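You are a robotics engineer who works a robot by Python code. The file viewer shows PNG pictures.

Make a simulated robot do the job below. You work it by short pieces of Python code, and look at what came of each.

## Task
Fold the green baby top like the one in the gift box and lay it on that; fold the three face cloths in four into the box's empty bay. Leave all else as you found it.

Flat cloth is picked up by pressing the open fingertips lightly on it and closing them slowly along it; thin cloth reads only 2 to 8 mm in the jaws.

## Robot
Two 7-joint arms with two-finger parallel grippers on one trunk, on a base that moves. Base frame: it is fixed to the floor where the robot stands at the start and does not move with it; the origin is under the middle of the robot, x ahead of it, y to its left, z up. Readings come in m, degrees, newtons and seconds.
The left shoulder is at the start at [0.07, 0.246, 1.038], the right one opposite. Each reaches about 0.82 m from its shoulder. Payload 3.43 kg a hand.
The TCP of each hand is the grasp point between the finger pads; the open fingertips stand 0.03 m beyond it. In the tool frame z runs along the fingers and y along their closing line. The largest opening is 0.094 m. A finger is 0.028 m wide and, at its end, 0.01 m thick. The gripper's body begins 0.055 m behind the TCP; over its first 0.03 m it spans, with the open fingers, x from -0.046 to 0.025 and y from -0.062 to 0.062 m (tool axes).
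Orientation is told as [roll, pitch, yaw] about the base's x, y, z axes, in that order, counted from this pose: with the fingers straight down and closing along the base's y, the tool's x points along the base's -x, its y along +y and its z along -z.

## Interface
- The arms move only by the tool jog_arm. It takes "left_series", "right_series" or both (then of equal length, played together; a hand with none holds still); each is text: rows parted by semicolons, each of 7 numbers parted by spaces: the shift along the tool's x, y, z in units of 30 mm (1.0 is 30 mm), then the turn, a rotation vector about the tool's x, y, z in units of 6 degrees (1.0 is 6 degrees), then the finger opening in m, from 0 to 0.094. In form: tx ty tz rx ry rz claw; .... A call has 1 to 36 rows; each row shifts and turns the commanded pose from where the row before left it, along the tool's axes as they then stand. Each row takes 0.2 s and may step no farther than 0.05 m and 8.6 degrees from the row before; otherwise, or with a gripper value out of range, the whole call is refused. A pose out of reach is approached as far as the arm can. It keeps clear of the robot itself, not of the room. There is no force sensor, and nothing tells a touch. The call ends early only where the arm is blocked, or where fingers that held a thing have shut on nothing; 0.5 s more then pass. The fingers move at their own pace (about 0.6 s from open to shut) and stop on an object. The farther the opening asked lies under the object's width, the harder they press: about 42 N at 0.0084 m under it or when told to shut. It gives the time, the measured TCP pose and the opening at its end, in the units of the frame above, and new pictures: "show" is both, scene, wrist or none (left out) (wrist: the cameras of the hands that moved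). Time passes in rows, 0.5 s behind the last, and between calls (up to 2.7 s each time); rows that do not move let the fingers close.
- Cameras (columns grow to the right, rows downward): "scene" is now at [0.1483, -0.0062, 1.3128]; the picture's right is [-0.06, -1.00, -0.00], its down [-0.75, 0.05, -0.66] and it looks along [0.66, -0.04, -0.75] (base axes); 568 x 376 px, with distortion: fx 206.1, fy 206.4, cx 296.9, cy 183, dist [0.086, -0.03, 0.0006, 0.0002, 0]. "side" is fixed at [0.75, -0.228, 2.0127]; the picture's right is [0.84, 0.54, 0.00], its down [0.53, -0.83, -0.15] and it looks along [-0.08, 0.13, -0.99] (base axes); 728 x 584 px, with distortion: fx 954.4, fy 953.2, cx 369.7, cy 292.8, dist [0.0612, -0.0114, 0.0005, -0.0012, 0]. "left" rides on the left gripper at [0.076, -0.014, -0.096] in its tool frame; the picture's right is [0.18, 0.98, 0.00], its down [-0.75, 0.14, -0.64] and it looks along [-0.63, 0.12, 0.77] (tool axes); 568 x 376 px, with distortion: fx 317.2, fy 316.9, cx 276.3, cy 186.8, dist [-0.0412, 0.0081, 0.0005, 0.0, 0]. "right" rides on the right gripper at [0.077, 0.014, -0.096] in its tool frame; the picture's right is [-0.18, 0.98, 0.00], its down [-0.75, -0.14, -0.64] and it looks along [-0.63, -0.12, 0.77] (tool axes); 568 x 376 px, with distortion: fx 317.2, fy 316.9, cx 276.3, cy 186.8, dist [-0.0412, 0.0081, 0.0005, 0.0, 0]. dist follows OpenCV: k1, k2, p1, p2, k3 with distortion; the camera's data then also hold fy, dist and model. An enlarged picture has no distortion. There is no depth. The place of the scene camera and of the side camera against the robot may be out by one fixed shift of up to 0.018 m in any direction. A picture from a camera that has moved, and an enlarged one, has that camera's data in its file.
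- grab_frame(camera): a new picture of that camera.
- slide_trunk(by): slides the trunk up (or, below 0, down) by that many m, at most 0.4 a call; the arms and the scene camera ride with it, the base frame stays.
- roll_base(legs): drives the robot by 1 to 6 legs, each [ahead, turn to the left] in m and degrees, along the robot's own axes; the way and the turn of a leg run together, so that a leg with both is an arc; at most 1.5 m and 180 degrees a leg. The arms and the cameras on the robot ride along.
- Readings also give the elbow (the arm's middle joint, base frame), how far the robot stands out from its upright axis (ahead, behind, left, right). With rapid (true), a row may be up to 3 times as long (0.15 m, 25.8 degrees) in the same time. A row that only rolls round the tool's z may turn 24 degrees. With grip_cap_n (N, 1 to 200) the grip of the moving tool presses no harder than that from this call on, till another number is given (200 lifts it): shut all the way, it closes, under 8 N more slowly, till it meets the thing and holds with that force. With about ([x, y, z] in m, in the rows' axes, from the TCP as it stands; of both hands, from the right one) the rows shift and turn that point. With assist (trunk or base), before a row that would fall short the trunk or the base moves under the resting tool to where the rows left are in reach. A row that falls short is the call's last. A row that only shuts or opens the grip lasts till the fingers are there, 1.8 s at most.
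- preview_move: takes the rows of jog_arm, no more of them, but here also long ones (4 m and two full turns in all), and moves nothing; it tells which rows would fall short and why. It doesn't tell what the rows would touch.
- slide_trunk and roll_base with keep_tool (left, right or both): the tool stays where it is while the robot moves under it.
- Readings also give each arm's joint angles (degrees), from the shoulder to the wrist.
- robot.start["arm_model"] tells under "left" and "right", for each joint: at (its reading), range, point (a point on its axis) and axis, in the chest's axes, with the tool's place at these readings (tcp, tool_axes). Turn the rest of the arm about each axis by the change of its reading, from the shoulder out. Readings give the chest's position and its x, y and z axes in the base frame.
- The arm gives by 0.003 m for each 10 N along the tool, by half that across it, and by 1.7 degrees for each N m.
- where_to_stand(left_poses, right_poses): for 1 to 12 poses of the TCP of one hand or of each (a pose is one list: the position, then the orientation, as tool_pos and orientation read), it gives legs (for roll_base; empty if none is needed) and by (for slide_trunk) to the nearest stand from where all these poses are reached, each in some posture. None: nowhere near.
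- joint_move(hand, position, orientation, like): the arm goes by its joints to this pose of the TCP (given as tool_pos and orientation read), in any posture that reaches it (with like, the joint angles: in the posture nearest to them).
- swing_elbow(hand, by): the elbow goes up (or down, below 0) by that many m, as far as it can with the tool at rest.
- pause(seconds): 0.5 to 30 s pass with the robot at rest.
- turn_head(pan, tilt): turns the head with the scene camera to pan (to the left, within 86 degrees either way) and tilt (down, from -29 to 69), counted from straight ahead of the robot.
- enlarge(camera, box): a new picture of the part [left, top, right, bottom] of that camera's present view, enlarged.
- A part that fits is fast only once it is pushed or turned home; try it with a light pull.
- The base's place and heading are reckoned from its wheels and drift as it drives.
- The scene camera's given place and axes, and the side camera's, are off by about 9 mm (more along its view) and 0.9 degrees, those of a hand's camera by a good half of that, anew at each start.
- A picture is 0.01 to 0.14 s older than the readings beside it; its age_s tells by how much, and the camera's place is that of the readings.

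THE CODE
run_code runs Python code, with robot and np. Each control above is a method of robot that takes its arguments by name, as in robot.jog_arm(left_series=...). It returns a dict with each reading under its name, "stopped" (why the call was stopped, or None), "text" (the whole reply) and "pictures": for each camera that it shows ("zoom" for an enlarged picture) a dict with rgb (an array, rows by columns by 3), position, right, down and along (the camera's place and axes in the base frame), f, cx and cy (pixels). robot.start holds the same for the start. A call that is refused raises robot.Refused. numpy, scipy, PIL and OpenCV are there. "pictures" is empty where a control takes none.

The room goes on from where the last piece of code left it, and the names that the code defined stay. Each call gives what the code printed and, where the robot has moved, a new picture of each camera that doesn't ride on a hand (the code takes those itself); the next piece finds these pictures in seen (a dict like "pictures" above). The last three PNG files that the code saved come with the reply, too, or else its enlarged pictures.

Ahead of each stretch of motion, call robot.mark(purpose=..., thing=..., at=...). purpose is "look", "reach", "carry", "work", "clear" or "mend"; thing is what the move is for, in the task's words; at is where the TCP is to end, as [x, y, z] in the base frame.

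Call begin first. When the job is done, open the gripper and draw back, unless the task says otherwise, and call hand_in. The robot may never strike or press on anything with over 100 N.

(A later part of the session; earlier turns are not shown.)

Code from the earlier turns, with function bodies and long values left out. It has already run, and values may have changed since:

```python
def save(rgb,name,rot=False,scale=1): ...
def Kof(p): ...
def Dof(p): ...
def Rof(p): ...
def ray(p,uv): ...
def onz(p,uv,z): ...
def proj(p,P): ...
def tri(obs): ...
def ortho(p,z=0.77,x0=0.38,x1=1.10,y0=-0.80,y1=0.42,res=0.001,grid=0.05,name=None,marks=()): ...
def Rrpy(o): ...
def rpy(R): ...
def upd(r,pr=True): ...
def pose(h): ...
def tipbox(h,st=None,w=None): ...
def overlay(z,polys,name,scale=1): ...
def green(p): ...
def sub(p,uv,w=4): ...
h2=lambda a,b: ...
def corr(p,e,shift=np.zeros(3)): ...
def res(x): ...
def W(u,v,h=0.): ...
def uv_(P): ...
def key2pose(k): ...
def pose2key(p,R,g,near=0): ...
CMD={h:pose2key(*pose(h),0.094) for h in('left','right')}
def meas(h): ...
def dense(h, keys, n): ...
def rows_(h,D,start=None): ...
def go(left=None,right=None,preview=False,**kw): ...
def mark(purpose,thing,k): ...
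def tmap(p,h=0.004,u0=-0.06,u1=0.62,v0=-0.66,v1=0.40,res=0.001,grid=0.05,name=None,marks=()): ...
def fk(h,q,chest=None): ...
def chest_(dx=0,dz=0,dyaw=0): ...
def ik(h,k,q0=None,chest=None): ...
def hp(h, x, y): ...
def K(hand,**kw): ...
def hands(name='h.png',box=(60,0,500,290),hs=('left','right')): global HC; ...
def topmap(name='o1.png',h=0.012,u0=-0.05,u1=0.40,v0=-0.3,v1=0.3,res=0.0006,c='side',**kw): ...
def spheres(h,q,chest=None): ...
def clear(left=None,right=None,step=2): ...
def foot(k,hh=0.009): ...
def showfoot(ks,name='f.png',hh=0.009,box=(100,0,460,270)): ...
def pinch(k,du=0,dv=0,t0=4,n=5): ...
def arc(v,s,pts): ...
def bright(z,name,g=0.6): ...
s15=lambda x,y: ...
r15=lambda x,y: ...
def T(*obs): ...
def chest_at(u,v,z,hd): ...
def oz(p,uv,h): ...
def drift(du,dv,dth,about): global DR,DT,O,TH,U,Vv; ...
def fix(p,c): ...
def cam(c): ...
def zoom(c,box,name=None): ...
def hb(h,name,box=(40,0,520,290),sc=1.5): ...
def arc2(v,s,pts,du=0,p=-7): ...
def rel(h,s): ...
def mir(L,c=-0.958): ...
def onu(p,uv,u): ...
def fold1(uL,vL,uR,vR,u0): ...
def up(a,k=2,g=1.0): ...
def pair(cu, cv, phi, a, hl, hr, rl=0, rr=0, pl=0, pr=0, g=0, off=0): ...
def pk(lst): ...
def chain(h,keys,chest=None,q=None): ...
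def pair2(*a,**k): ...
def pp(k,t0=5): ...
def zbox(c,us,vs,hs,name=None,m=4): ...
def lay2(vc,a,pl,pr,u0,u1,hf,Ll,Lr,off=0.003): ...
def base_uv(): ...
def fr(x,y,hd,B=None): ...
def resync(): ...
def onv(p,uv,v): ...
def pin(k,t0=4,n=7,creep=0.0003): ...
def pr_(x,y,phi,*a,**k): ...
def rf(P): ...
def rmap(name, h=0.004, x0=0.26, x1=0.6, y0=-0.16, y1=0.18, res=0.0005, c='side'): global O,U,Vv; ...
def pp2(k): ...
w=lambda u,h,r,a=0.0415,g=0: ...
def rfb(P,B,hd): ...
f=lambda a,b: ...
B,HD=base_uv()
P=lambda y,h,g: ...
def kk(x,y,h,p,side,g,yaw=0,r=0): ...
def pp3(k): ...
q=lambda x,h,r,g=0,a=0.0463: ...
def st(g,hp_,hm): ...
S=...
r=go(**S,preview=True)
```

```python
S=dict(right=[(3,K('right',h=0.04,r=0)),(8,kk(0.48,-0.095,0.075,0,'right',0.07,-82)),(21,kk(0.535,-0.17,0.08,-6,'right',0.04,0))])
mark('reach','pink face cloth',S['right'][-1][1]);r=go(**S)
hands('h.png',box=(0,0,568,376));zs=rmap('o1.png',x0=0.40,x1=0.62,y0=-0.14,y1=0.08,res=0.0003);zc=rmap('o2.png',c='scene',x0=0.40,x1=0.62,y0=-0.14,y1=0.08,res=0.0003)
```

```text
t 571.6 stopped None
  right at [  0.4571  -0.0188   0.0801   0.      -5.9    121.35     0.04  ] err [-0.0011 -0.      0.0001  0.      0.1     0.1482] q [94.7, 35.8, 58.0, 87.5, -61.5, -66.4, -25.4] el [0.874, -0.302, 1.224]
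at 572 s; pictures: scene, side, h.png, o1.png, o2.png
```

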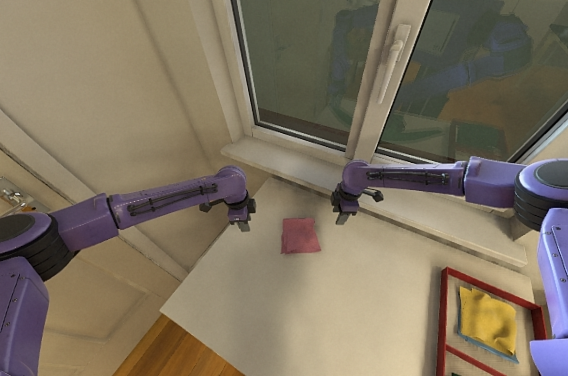

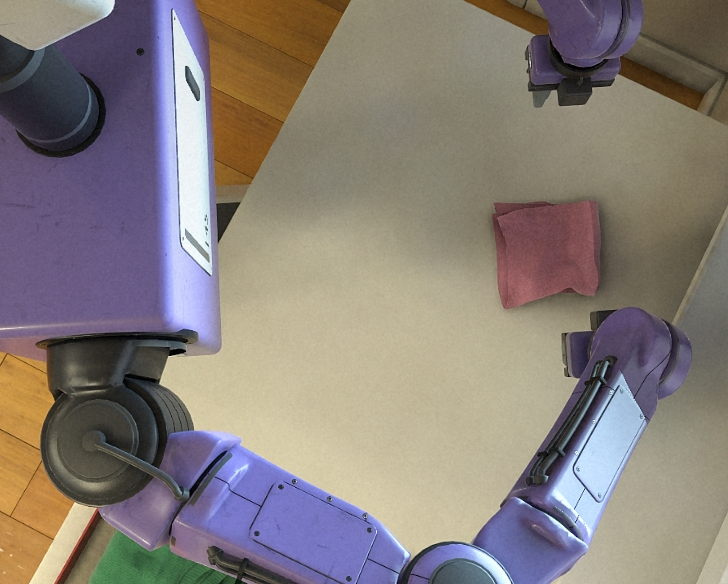

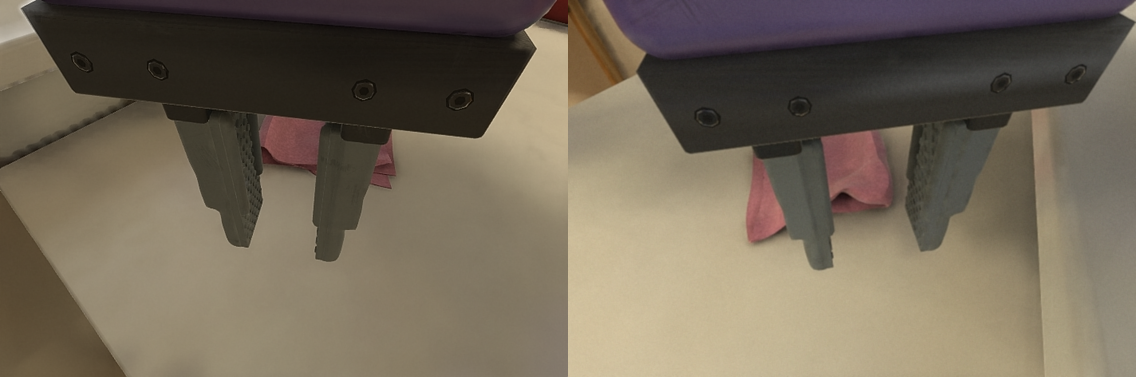

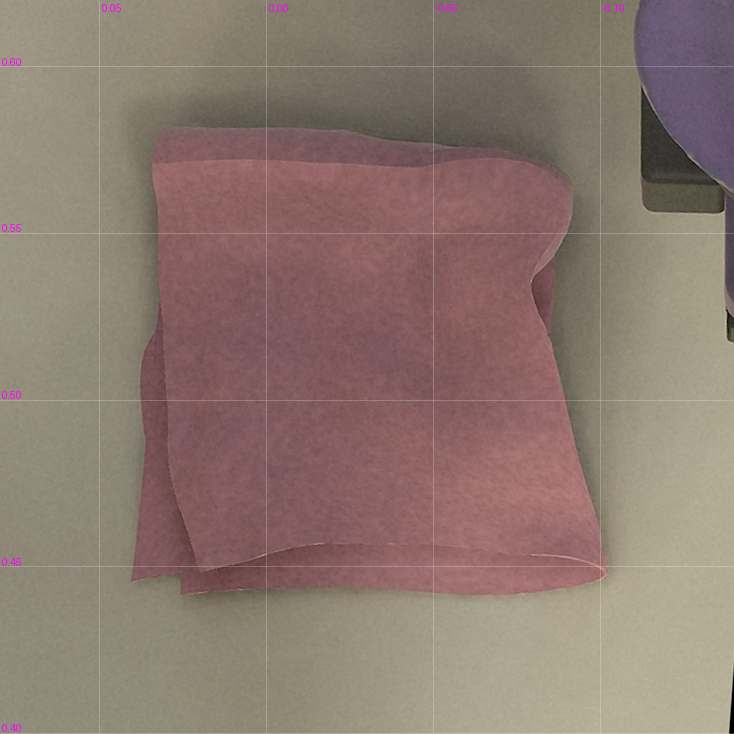

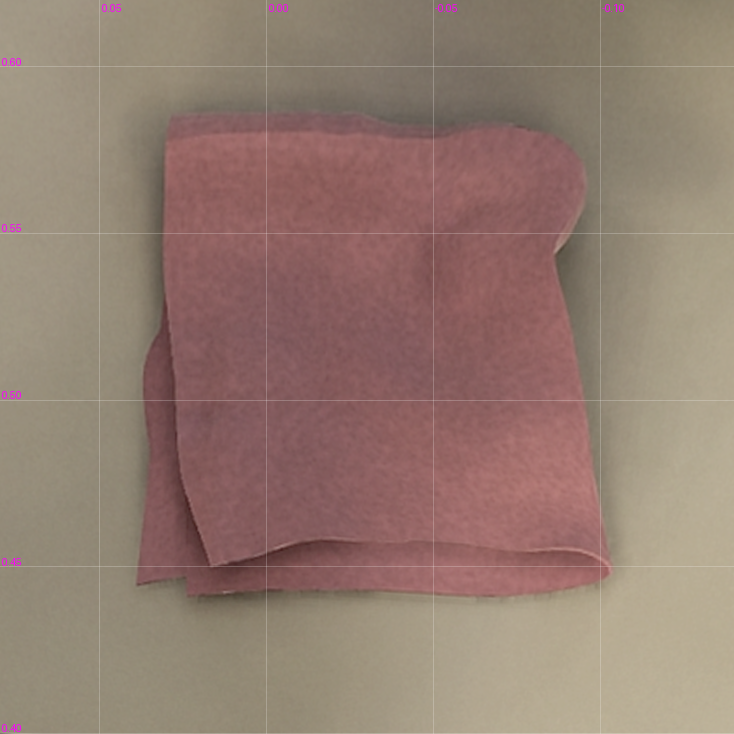

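```python
kL=kk(0.571,0.017,0.0083,-5,'left',0.036,r=-2);kR=kk(0.565,-0.073,0.009,-8,'right',0.036,-3,r=2)
a=kL.copy();a[2]=0.05;b=kR.copy();b[2]=0.05
S=dict(left=[(5,kk(0.555,0.07,0.078,-4,'left',0.036,r=-1)),(10,a)],right=[(10,b)])
r=go(**S,preview=True);clear(**S)
if 'every row' in r['text']:
    mark('reach','pink face cloth',kL);r=go(**S)
    showfoot({'left':kL,'right':kR},hh=0.012,box=(120,0,440,212))
```

```text
left max step [0.021 1.054]
right max step [0.015 0.544]
every row is in reach
clearance [0.162, 0.105, 0.053, 0.006, -0.018]
t 574.2 stopped None
  left at [  0.392    0.1605   0.0497  -2.3     -5.2    -58.45     0.036 ] err [-0.0001  0.0006 -0.0003 -0.3    -0.2     0.3482] q [73.8, 8.1, 82.9, 54.7, -68.4, -84.0, -18.4] el [0.502, 0.236, 1.134]
  right at [  0.4327   0.0801   0.0502   1.9     -8.1    118.35     0.0371] err [-0.0009  0.0004  0.0002 -0.1    -0.1     0.1482] q [86.6, 17.2, 61.5, 67.3, -55.1, -66.5, -24.4] el [0.847, -0.211, 1.188]
at 574 s; pictures: scene, side, f.png
```

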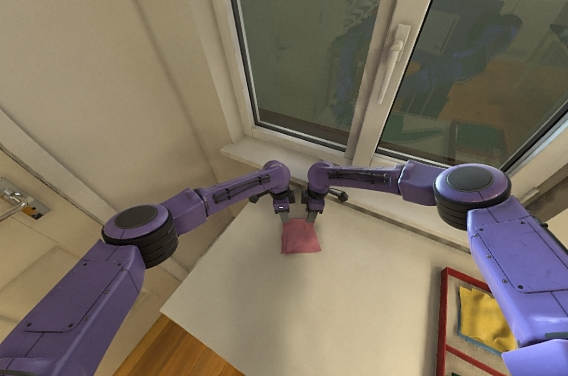

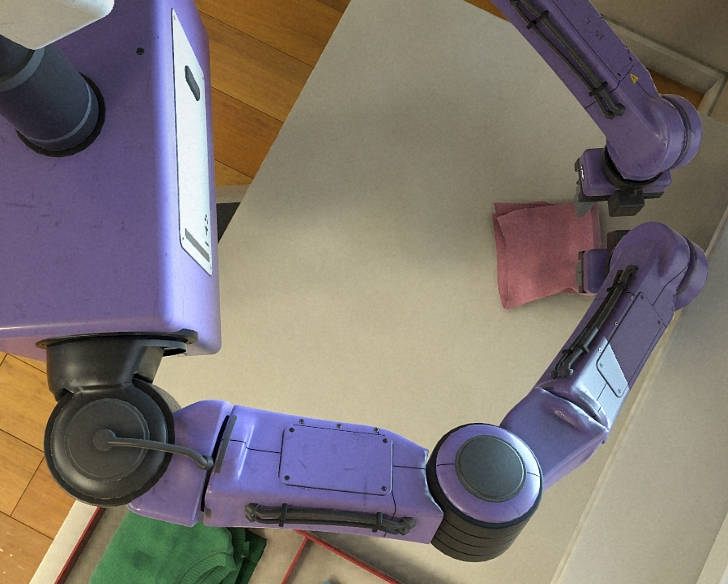

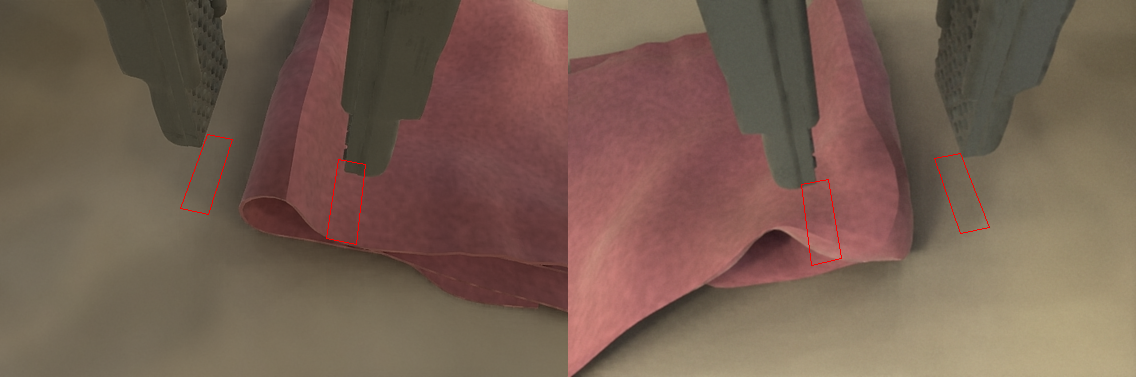

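```python
def epin(x,y,h,p,side,yaw,r,g=0.036):
    f=lambda gg,hh=h,rr=r:kk(x-(g-max(gg,0.008))/2,y,hh,p,side,gg,yaw,r=rr)
    return [(3,f(g,h+0.014)),(6,f(g)),(7,f(g)),(13,f(0.014,h+0.0002)),(15,f(0,h+0.001))]
S=dict(left=epin(0.5685,0.016,0.0082,-5,'left',0,-2),right=epin(0.561,-0.072,0.009,-8.5,'right',-3,2))
r=go(**S,preview=True)
if 'every row' in r['text']:
    mark('reach','pink face cloth',S['left'][-1][1]);r=go(**S)
    hands('h.png',box=(130,0,430,200));zs=rmap('o1.png',x0=0.40,x1=0.62,y0=-0.14,y1=0.08,res=0.0003)
```

```text
left max step [0.011 0.   ]
right max step [0.011 0.224]
every row is in reach
t 578.1 stopped None
  left at [  0.3783   0.1511   0.0096  -2.3     -5.2    -58.45     0.0026] err [-0.0002  0.0007  0.0004 -0.3    -0.2     0.3482] q [69.9, 7.8, 81.5, 54.4, -72.3, -79.4, -19.2] el [0.497, 0.231, 1.115]
  right at [  0.4169   0.0714   0.0108   1.9     -8.6    118.35     0.0023] err [-0.0008  0.0002  0.0008 -0.1    -0.1     0.1482] q [82.6, 17.2, 60.3, 67.8, -59.4, -61.2, -24.7] el [0.845, -0.213, 1.168]
at 578 s; pictures: scene, side, h.png, o1.png
```

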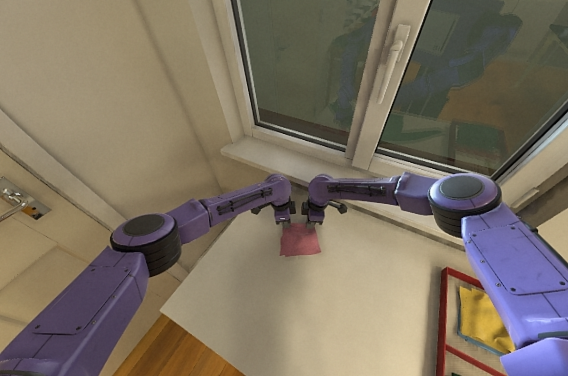

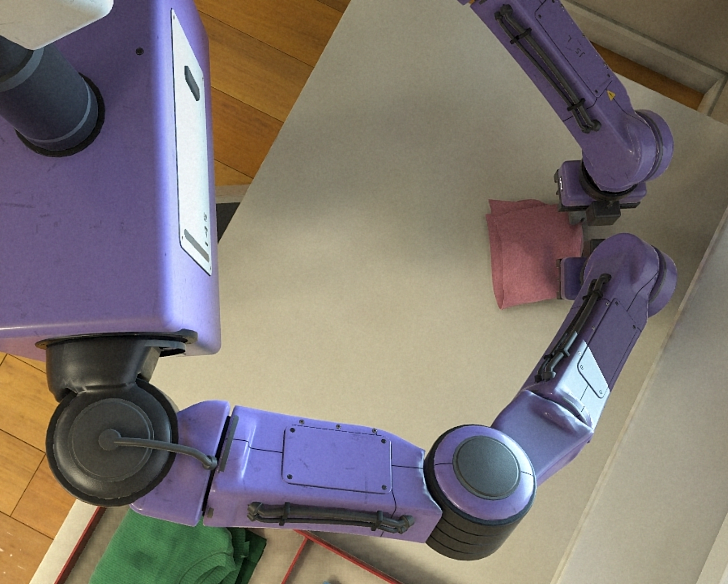

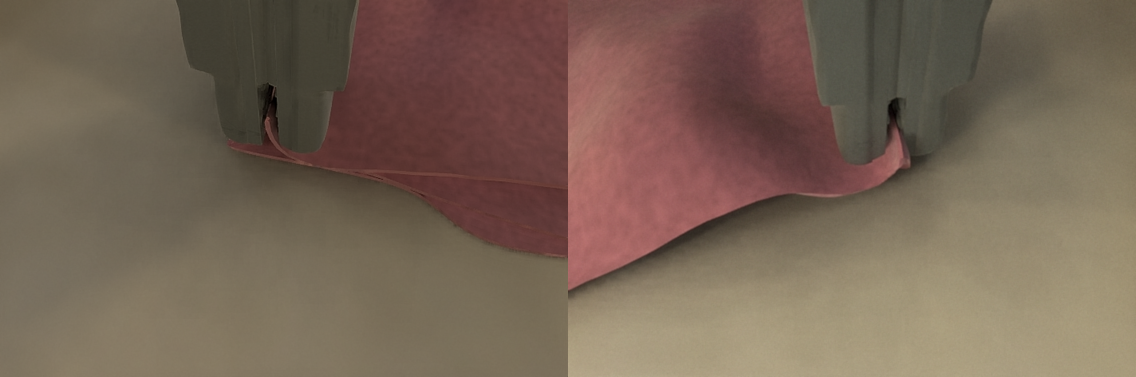

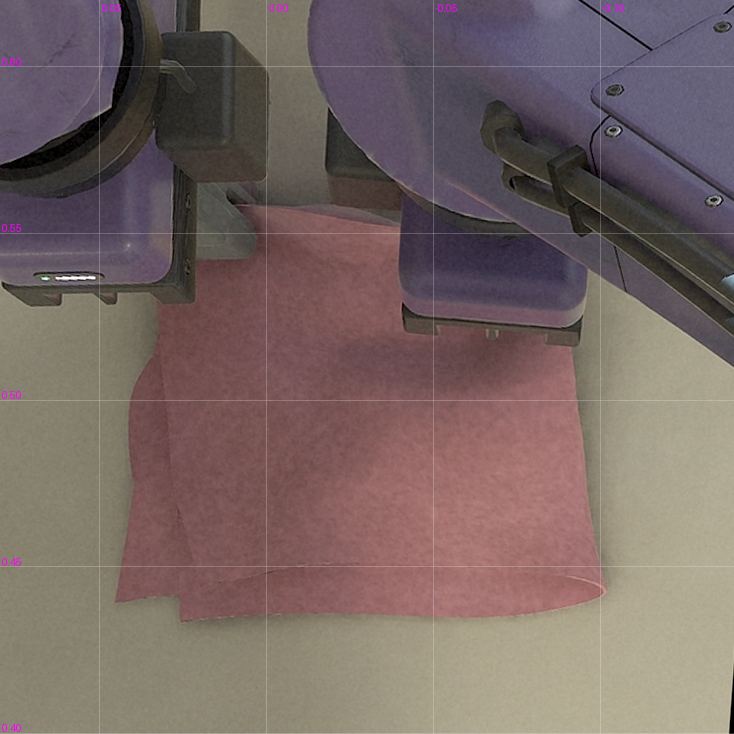

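```python
hands('h.png',box=(240,80,340,146));save(np.hstack([up(HC[h]['rgb'],1.4,0.6)[::-1,::-1] for h in HC]),'h.png')
def sim(legs,B,hd):
    B=np.array(B,float)
    for d,t in legs:
        ch=d*(np.sinc(np.radians(t)/2/np.pi));m=np.radians(hd+t/2);B=B+ch*np.array([np.cos(m),np.sin(m)]);hd+=t
    return np.round(B,3),round(hd,1)
ww=lambda u,h,r,g=0,a=0.0443:pair(u,-0.478,0,a,h,h+0.0005,-r,r,-5,-8.5,g)
for legs in([[-0.10,-20],[0.09,-30]],[[-0.13,-5],[0.115,-45]],[[-0.15,0],[0.13,-49]],[[-0.16,0],[0.14,-48]],[[-0.12,-25],[0.12,-26]]):
    c,hd=sim(legs,B,HD);ch=chest_at(c[0],c[1],1.218,hd);o=[]
    for k in(ww(0.415,0.05,7),ww(0.28,0.17,0)):
        for i,h in enumerate(('left','right')):
            q_,e=ik(h,np.array(k[i],float),None,ch);o.append((h[0],int(q_[1]),int(q_[3]),round(float(e),1)))
    print(legs,c,hd,o)
```

```text
[[-0.1, -20], [0.09, -30]] [-0.091 -0.192] -18.8 [('l', -7, 37, 0.0), ('r', 18, 52, 0.0), ('l', 2, 87, 0.0), ('r', 54, 110, 0.0)]
[[-0.13, -5], [0.115, -45]] [-0.09  -0.206] -18.8 [('l', -3, 44, 0.0), ('r', 18, 53, 0.0), ('l', 5, 91, 0.0), ('r', 52, 112, 0.0)]
[[-0.15, 0], [0.13, -49]] [-0.091 -0.214] -17.8 [('l', -3, 45, 0.0), ('r', 19, 56, 0.0), ('l', 5, 91, 0.0), ('r', 53, 113, 0.0)]
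[[-0.16, 0], [0.14, -48]] [-0.089 -0.216] -16.8 [('l', -4, 44, 0.0), ('r', 21, 59, 0.0), ('l', 4, 91, 0.0), ('r', 55, 114, 0.0)]
[[-0.12, -25], [0.12, -26]] [-0.082 -0.203] -19.8 [('l', 0, 49, 0.0), ('r', 18, 55, 0.0), ('l', 5, 92, 0.0), ('r', 52, 112, 0.0)]
at 578 s; pictures: h.png
```

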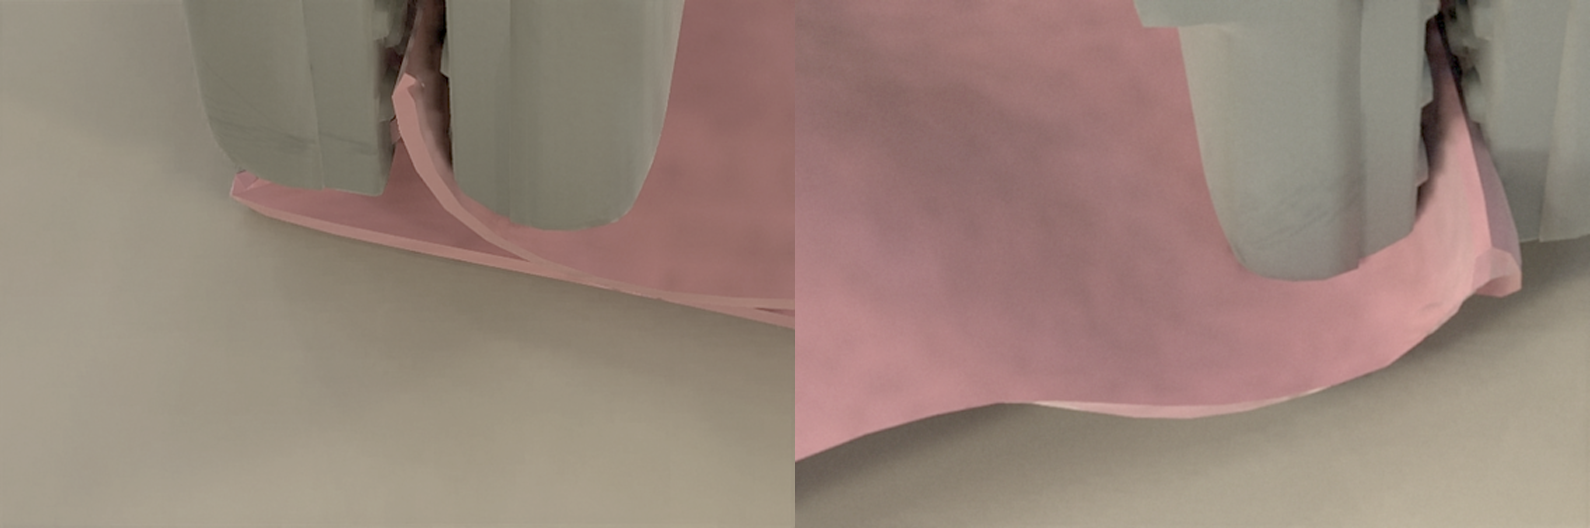

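```python
S=dict(left=[(6,kk(0.535,0.016,0.075,-5,'left',0,0,r=-2)),(15,kk(0.46,0.016,0.21,-5,'left',0,0))],right=[(6,kk(0.53,-0.072,0.076,-8.5,'right',0,-2,r=2)),(15,kk(0.457,-0.0725,0.2105,-8.5,'right',0,0))])
r=go(**S,preview=True)
if 'every row' in r['text']:
    mark('carry','pink face cloth',np.array(ww(0.415,0.05,7)[0]));r=go(**S)
    hands('h.png',box=(100,0,460,238));z=zbox('scene',(0.25,0.38),(-0.02,0.14),(0.05,0.22));save(up(z['rgb'],1.5,0.8),'o2.png')
```

```text
left max step [0.022 0.319]
right max step [0.022 0.39 ]
every row is in reach
t 581.9 stopped None
  left at [  0.2982   0.1029   0.2103  -0.3     -5.1    -58.45     0.0026] err [ 0.0005  0.0014  0.0003 -0.3    -0.1     0.3482] q [93.0, 26.2, 83.0, 100.5, -58.2, -94.8, 12.6] el [0.443, 0.304, 1.229]
  right at [  0.3407   0.0251   0.2112   0.3     -8.6    121.35     0.0023] err [-0.0003  0.0009  0.0007  0.3    -0.1     0.1482] q [112.2, 34.0, 61.5, 108.5, -52.3, -73.2, -3.9] el [0.861, -0.3, 1.302]
at 582 s; pictures: scene, side, h.png, o2.png
```

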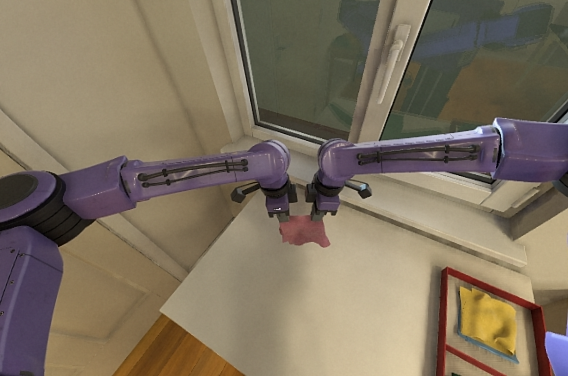

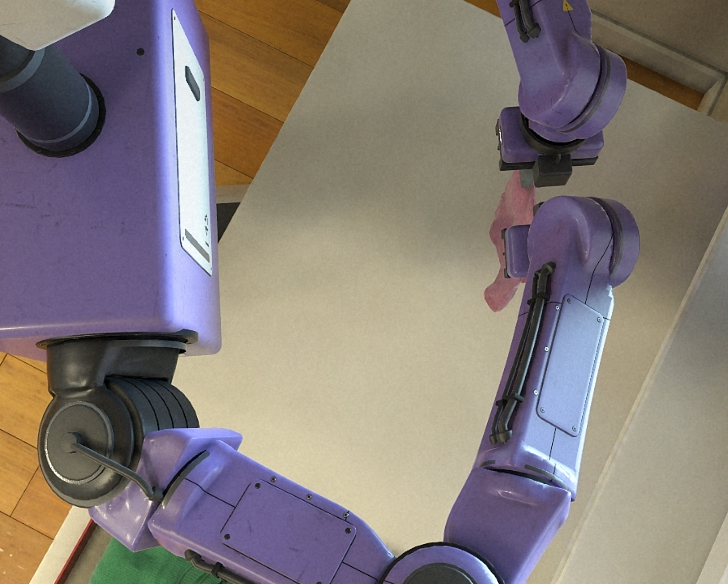

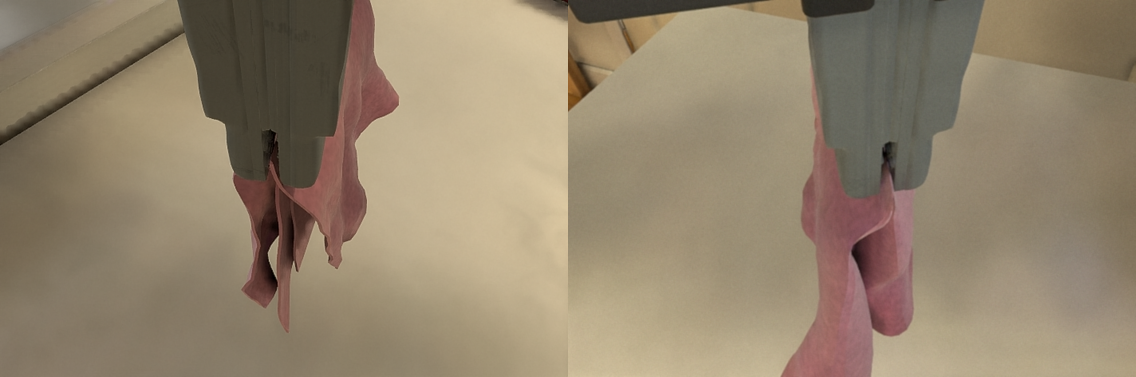

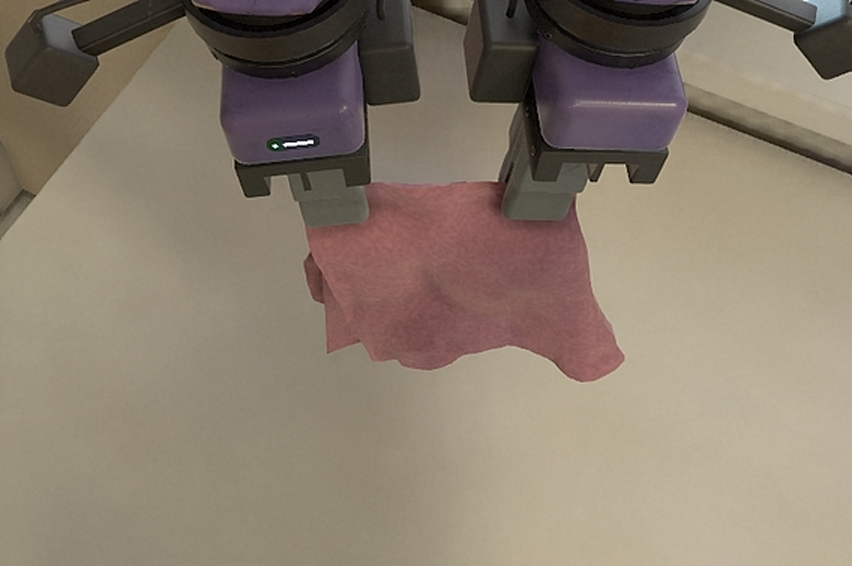

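```python
mark('carry','pink face cloth',np.array(ww(0.415,0.05,7)[0]))
r=robot.roll_base(legs=[[-0.13,-5],[0.113,-44]]);upd(r);resync();print(base_uv())
zb=zbox('scene',(0.0,0.47),(-0.62,-0.34),(0.0,0.05))
tmap(zb,h=0.05,u0=-0.03,u1=0.5,v0=-0.7,v1=-0.3,res=0.0007,name='o2.png');hands('h.png',box=(0,0,568,376))
```

```text
t 585.8 stopped None
  left [0.8361, -0.3209, 1.0052] [-0.2, -5.2, -103.0] w 0.0026 q [93.0, 26.2, 83.0, 100.6, -58.3, -94.6, 12.2] el [0.794, 0.026, 1.229]
  right [0.8114, -0.4131, 1.0062] [0.1, -8.3, 76.9] w 0.0023 q [112.6, 33.8, 61.2, 108.6, -52.4, -73.1, -3.4] el [0.599, -0.682, 1.303]
  base [0.3844, -0.2348, -13.1] chest [0.3823, -0.2356, 1.2186]
left [   0.3497   -0.341     0.2103   -0.2      -5.2    -108.95      0.    ]
right [ 0.3179 -0.4235  0.2115  0.1    -8.3    70.95    0.    ]
(array([-0.0918, -0.2066]), np.float64(-18.923144832378643))
at 586 s; pictures: scene, side, o2.png, h.png
```

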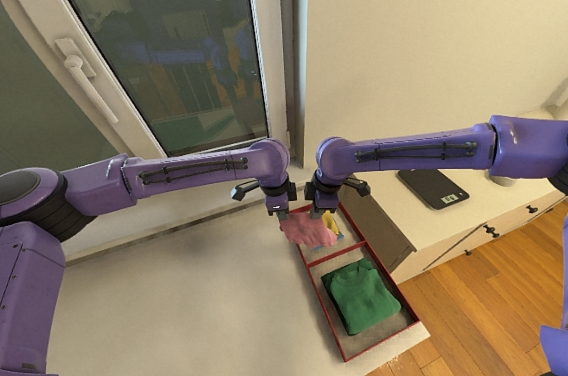

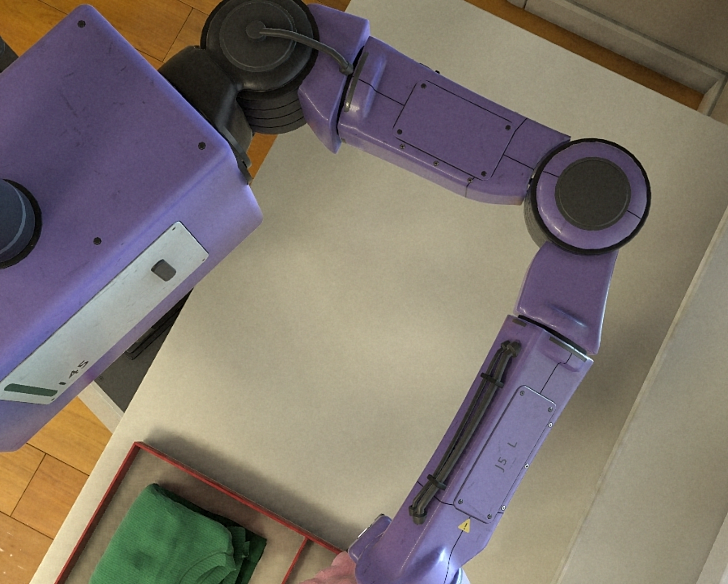

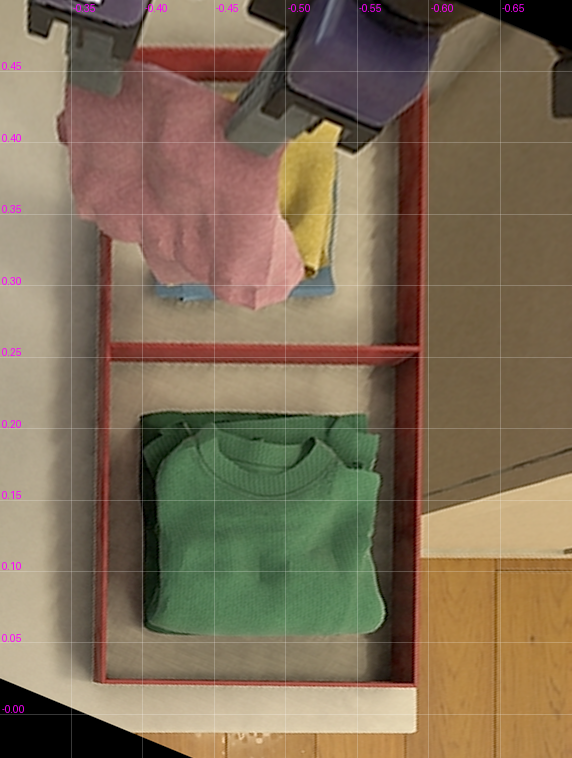

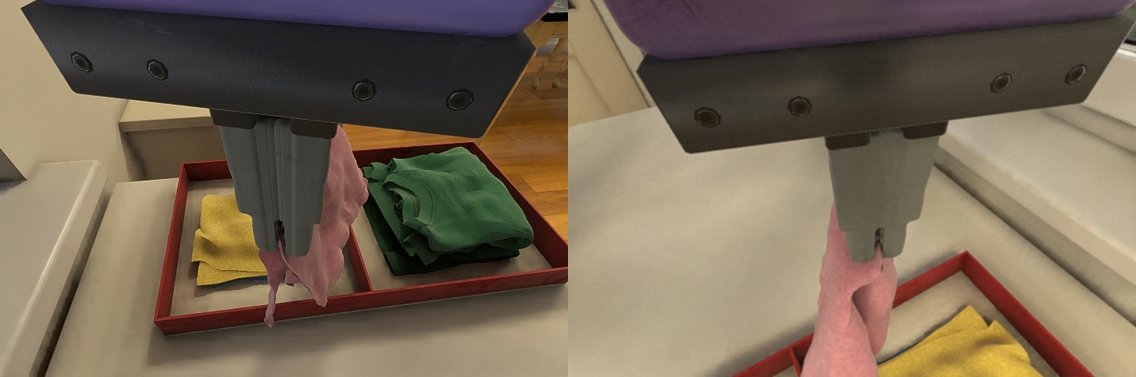

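```python
drift(0.007,-0.002,0,(0.25,-0.47));print(base_uv(),CMD)
ww=lambda u,h,r,g=0,a=0.0443:pair(u,-0.476,0,a,h,h+0.0005,-r,r,-5,-8.5,g)
S=pk([(5,pair(0.305,-0.435,9,0.0443,0.208,0.2085,0,0,-5,-8.5)),(11,ww(0.286,0.19,0))])
r=go(**S,preview=True)
if 'every row' in r['text']:
    mark('carry','pink face cloth',np.array(ww(0.414,0.05,7)[0]));r=go(**S)
    hands('h.png',box=(0,0,568,376));zs=zbox('scene',(0.22,0.45),(-0.6,-0.36),(0.0,0.2),'o2.png')
```

```text
(array([-0.0988, -0.2046]), np.float64(-18.923144832378643)) {'left': array([   0.3427,   -0.339 ,    0.2103,   -0.2   ,   -5.2   , -108.95  ,
          0.    ]), 'right': array([ 0.3109, -0.4215,  0.2115,  0.1   , -8.3   , 70.95  ,  0.    ])}
left max step [0.015 2.397]
right max step [0.014 2.412]
every row is in reach
t 588.9 stopped None
  left at [  0.2852  -0.4324   0.1901  -0.1     -4.9    -89.85     0.0026] err [-0.0008 -0.0007  0.0001 -0.1     0.1     0.15  ] q [94.0, 6.6, 79.0, 90.1, -60.8, -89.0, 38.2] el [0.79, -0.073, 1.233]
  right at [ 0.2857 -0.5213  0.1901  0.1    -8.7    89.85    0.0023] err [-0.0003 -0.001  -0.0004  0.1    -0.2    -0.15  ] q [108.9, 49.7, 60.4, 109.1, -52.8, -79.4, -33.8] el [0.544, -0.736, 1.272]
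at 589 s; pictures: scene, side, h.png, o2.png
```

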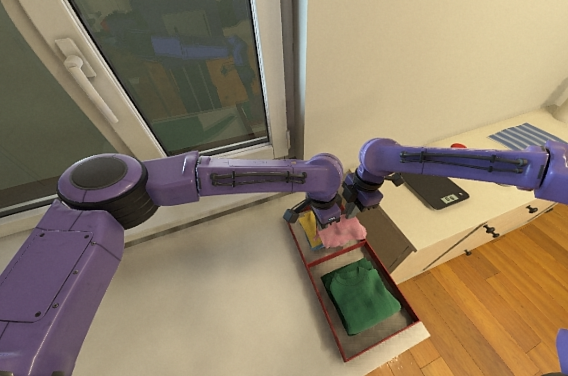

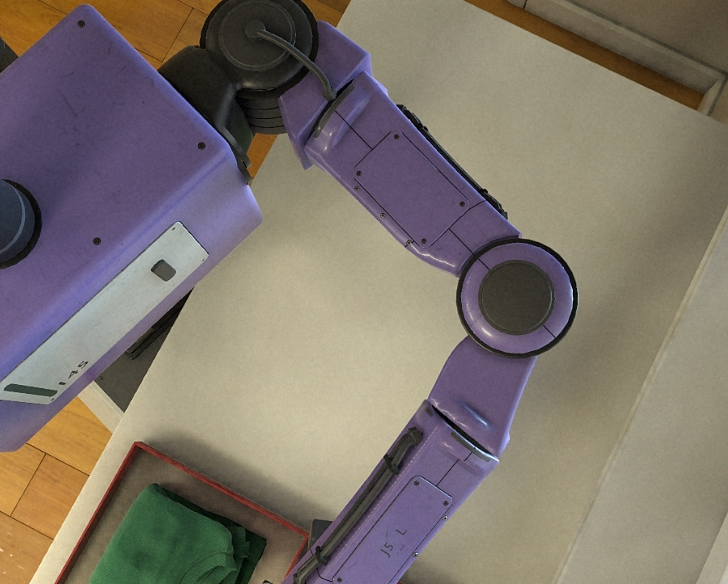

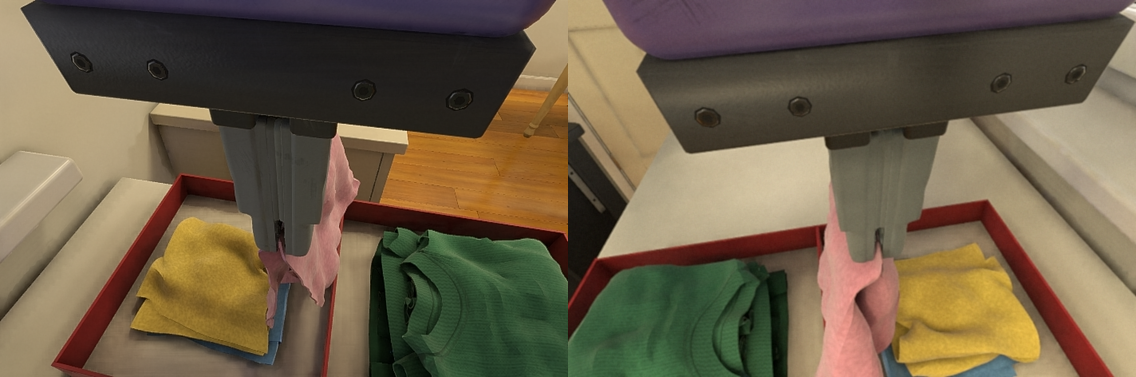

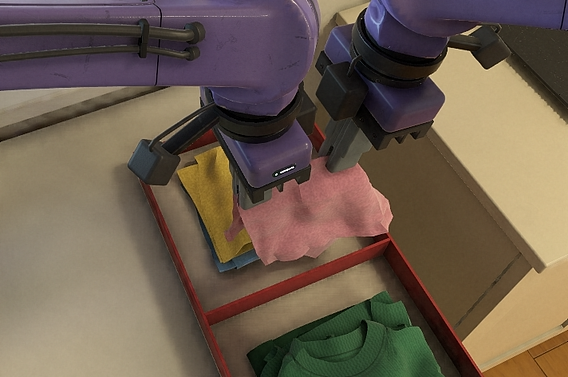

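```python
H0_=dict(HC)
print('far-left',T((HC['left'],hp('left',270,327)),(zs,(228,238))))
print('near-left',T((HC['left'],hp('left',318,303)),(zs,(264,264))))
for hh in(0.05,0.07,0.09):print(hh,'R far',oz(HC['right'],hp('right',882,348),hh),'near right',oz(zs,(388,232),hh))
hands('h.png',box=(180,0,380,180));save(np.hstack([up(HC[h]['rgb'],1.4,0.7)[::-1,::-1] for h in HC]),'h.png')
```

```text
far-left (array([ 0.2915, -0.4157,  0.108 ]), [0.0009, 0.0009])
near-left (array([ 0.2623, -0.4438,  0.0883]), [0.0014, 0.0014])
0.05 R far [ 0.2915 -0.5208] near right [ 0.2558 -0.594 ]
0.07 R far [ 0.2895 -0.5283] near right [ 0.2492 -0.5839]
0.09 R far [ 0.2875 -0.5357] near right [ 0.2425 -0.5738]
at 589 s; pictures: h.png
```

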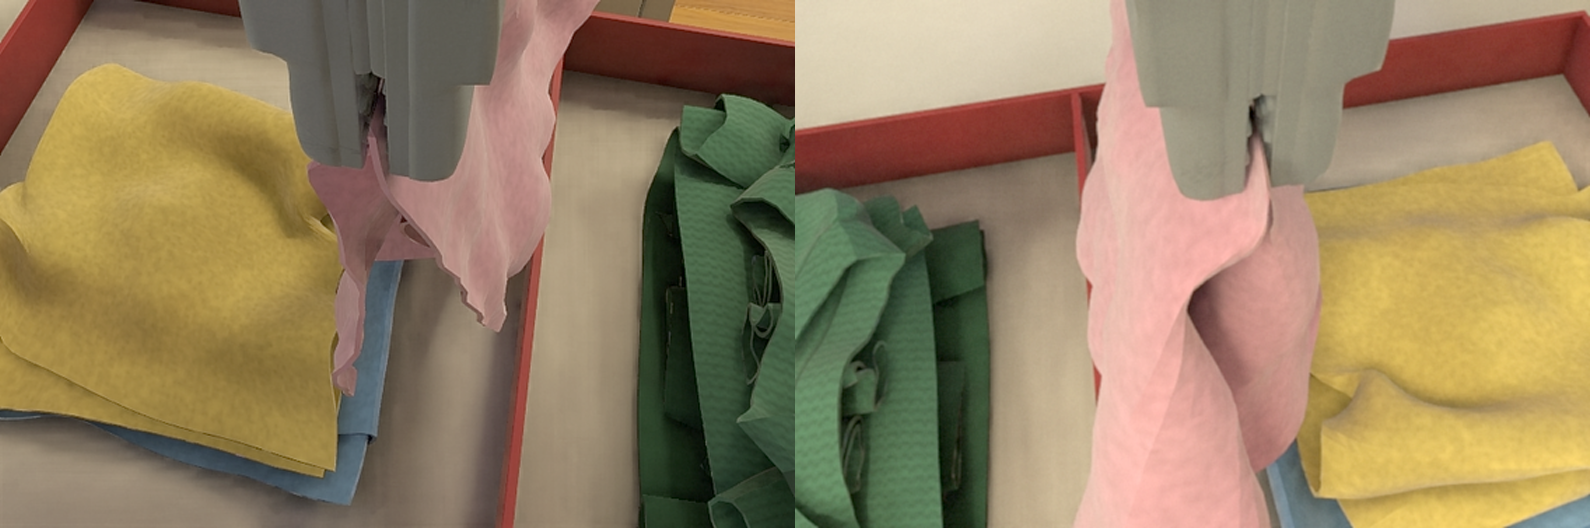

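```python
z=zbox('scene',(0.24,0.32),(-0.59,-0.40),(0.05,0.19));save(up(z['rgb'],2,0.8),'o2.png')
zl=zoom('left',(200,30,320,190));save(up(zl['rgb'],2,0.6)[::-1,::-1],'h.png')
zr=zoom('right',(200,0,380,190));save(up(zr['rgb'],2,0.9)[::-1,::-1],'o1.png');print(meas('left'),meas('right'))
```

```text
[  0.2852  -0.4324   0.1901  -0.1     -4.9    -89.85     0.0026] [ 0.2857 -0.5213  0.1901  0.1    -8.7    89.85    0.0023]
at 589 s; pictures: o2.png, h.png, o1.png
```

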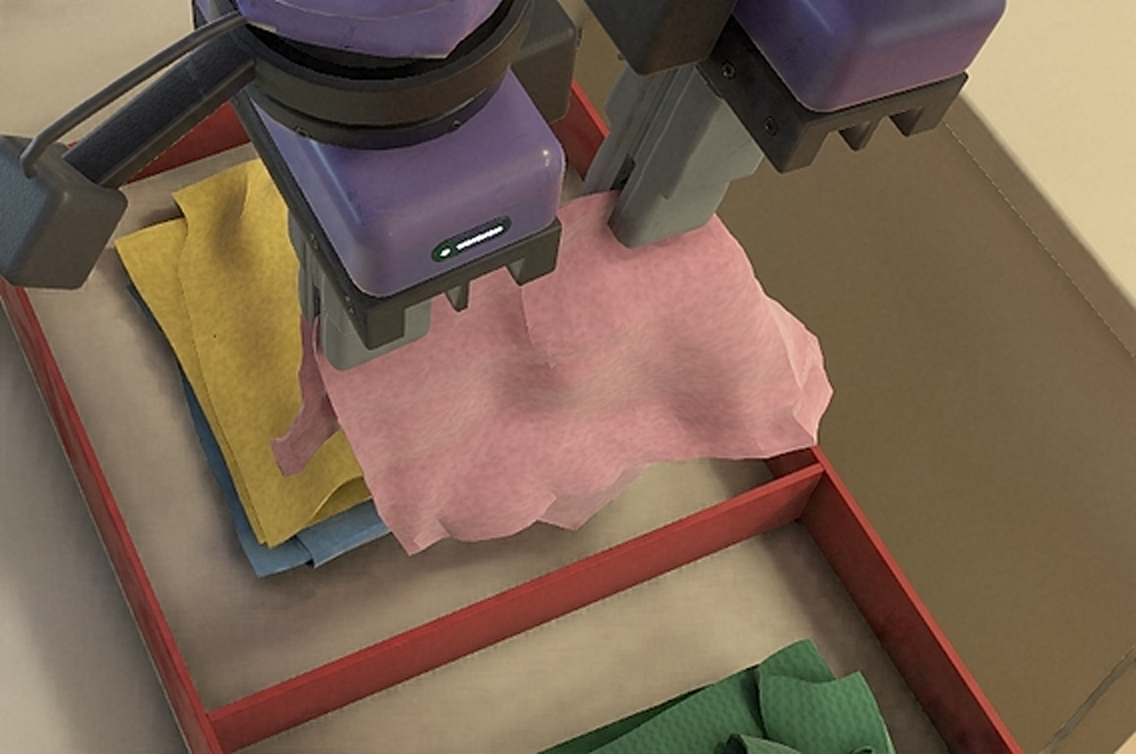

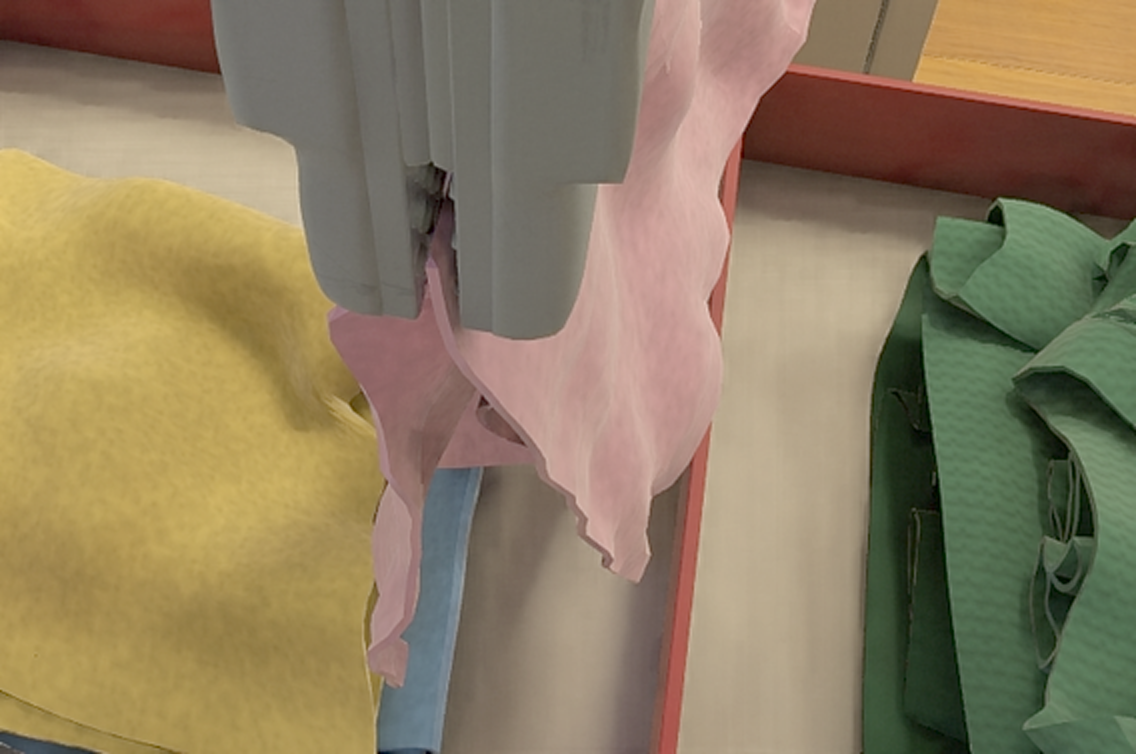

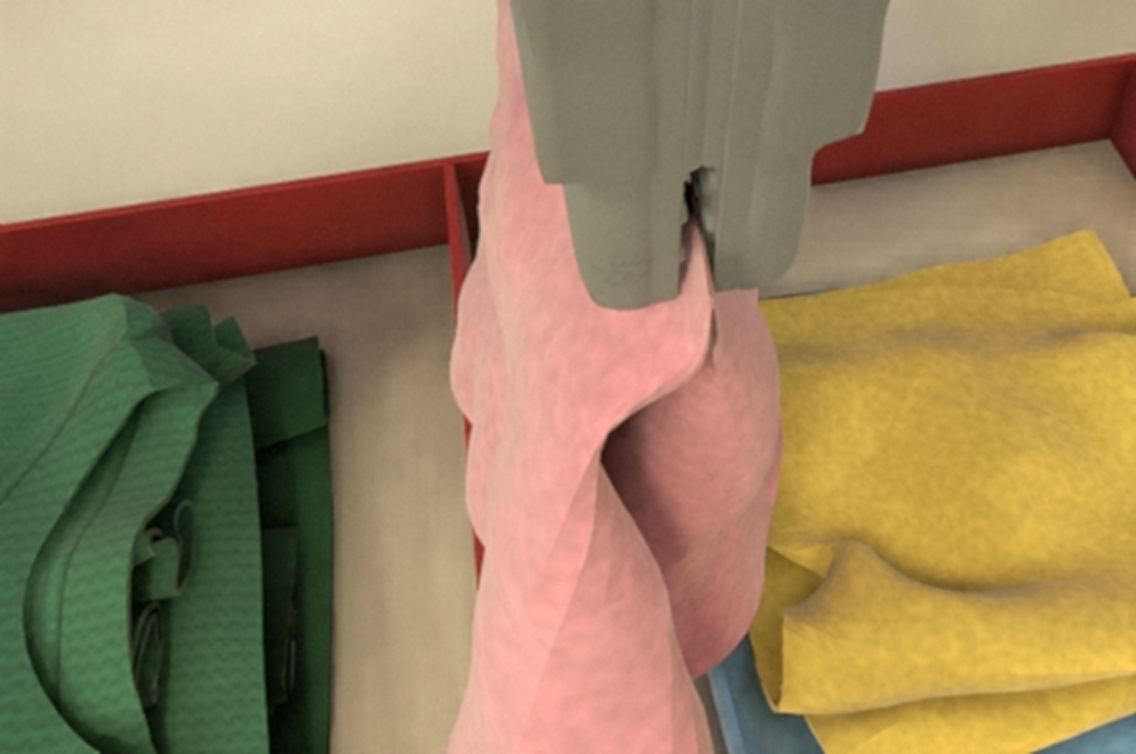

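```python
robot.mark(purpose='mend',thing='pink face cloth',at=[round(float(a),3) for a in key2pose([0.45,-0.14,0.02,0,0,-80,0])[0]])
r=robot.roll_base(legs=[[0,30]]);upd(r);resync();B,HD=base_uv();print(B,HD,rf(CMD['left'][:3]),rf(CMD['right'][:3]))
q=lambda x,h,r,g=0,a=0.0443,y=-0.065:pr_(x,y,0,a,h,h+0.0005,-r,r,-5,-8.5,g)
S=pk([(7,q(0.425,0.135,0)),(10,q(0.445,0.112,1)),(14,q(0.49,0.07,3)),(19,q(0.535,0.025,4))])
r=go(**S,preview=True)
hands('h.png',box=(0,0,568,376))
```

```text
t 591.4 stopped None
  left [0.824, -0.185, 0.9847] [-0.1, -4.9, -53.1] w 0.0026 q [94.0, 6.7, 78.9, 90.2, -60.8, -88.9, 38.1] el [0.648, 0.113, 1.234]
  right [0.8819, -0.2617, 0.9845] [0.2, -8.5, 127.0] w 0.0023 q [109.0, 49.4, 60.3, 109.0, -52.8, -79.6, -34.0] el [0.778, -0.581, 1.273]
  base [0.378, -0.2332, 17.9] chest [0.3821, -0.236, 1.2188]
left [  0.347   -0.2023   0.1898  -0.1     -4.9    -59.05     0.    ]
right [  0.393   -0.2786   0.1898   0.2     -8.5    121.05     0.    ]
[-0.0991 -0.205 ] 11.928696595841341 [ 0.437  -0.0896  0.1898] [ 0.4662 -0.1737  0.1898]
left max step [0.017 3.707]
right max step [0.017 3.734]
every row is in reach
at 592 s; pictures: scene, side, h.png
```

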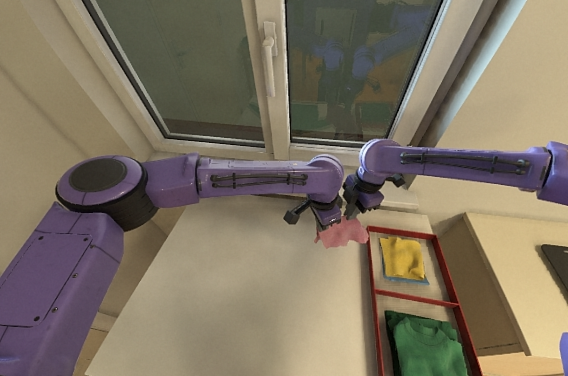

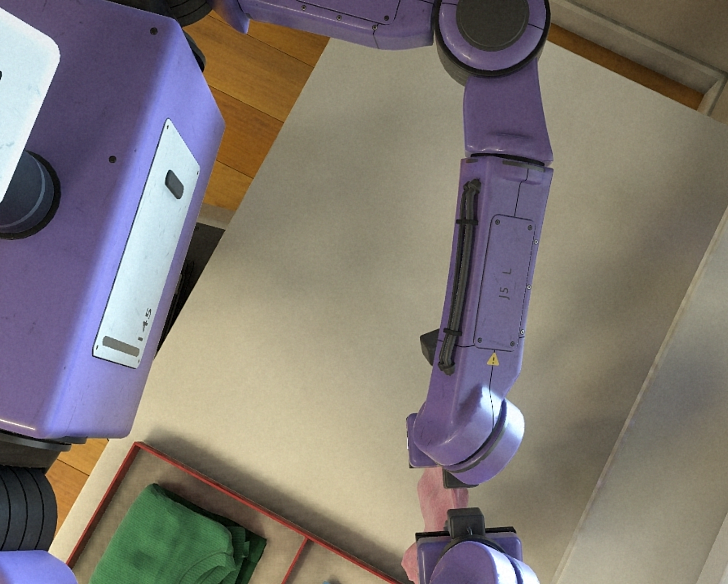

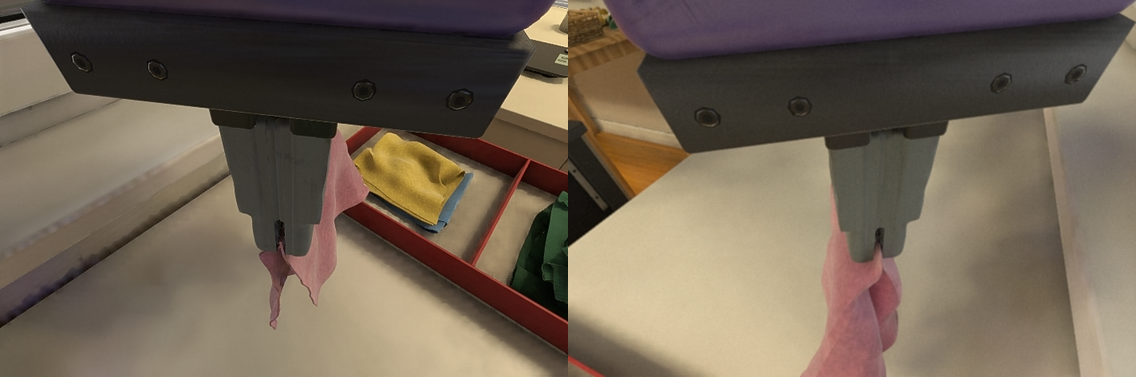

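```python
ks=[kk(0.42,-0.06,0.02,0,'right',0,-90),kk(0.33,-0.07,0.05,8,'right',0,-90),kk(0.25,-0.08,0.05,16,'right',0,-90),kk(0.20,-0.09,0.05,24,'right',0,-90)]
chain('right',ks,q=[95,20,48,100,-65,-55,100])
S=pk([(7,q(0.42,0.135,0)),(10,q(0.44,0.112,1)),(14,q(0.483,0.07,2)),(19,q(0.525,0.025,2))])
mark('mend','pink face cloth',S['left'][-1][1]);r=go(**S)
hands('h.png',box=(0,0,568,376));zs=rmap('o1.png',x0=0.34,x1=0.58,y0=-0.2,y1=0.04,res=0.0003);zc=rmap('o2.png',c='scene',x0=0.34,x1=0.58,y0=-0.2,y1=0.04,res=0.0003)
```

```text
right ([96, 15, 47, 99, -75, -56, 97], np.float64(0.0))
right ([102, 19, 46, 115, -71, -57, 102], np.float64(0.0))
right ([101, 21, 44, 123, -71, -55, 106], np.float64(0.0))
right ([98, 23, 43, 126, -67, -55, 103], np.float64(0.0))
t 595.9 stopped None
  left at [  0.4186  -0.117    0.025   -1.8     -4.9    -78.25     0.0026] err [-0.0003 -0.0003  0.      0.2     0.1    -0.1787] q [73.0, 6.7, 77.9, 62.4, -72.3, -79.0, -10.4] el [0.634, 0.109, 1.128]
  right at [  0.4375  -0.2039   0.0261   2.      -8.7    101.95     0.0023] err [ 0.0003 -0.0005  0.0006  0.     -0.2     0.0213] q [86.7, 26.1, 58.7, 79.3, -61.7, -60.5, -25.8] el [0.813, -0.466, 1.188]
at 596 s; pictures: scene, side, h.png, o1.png, o2.png
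```

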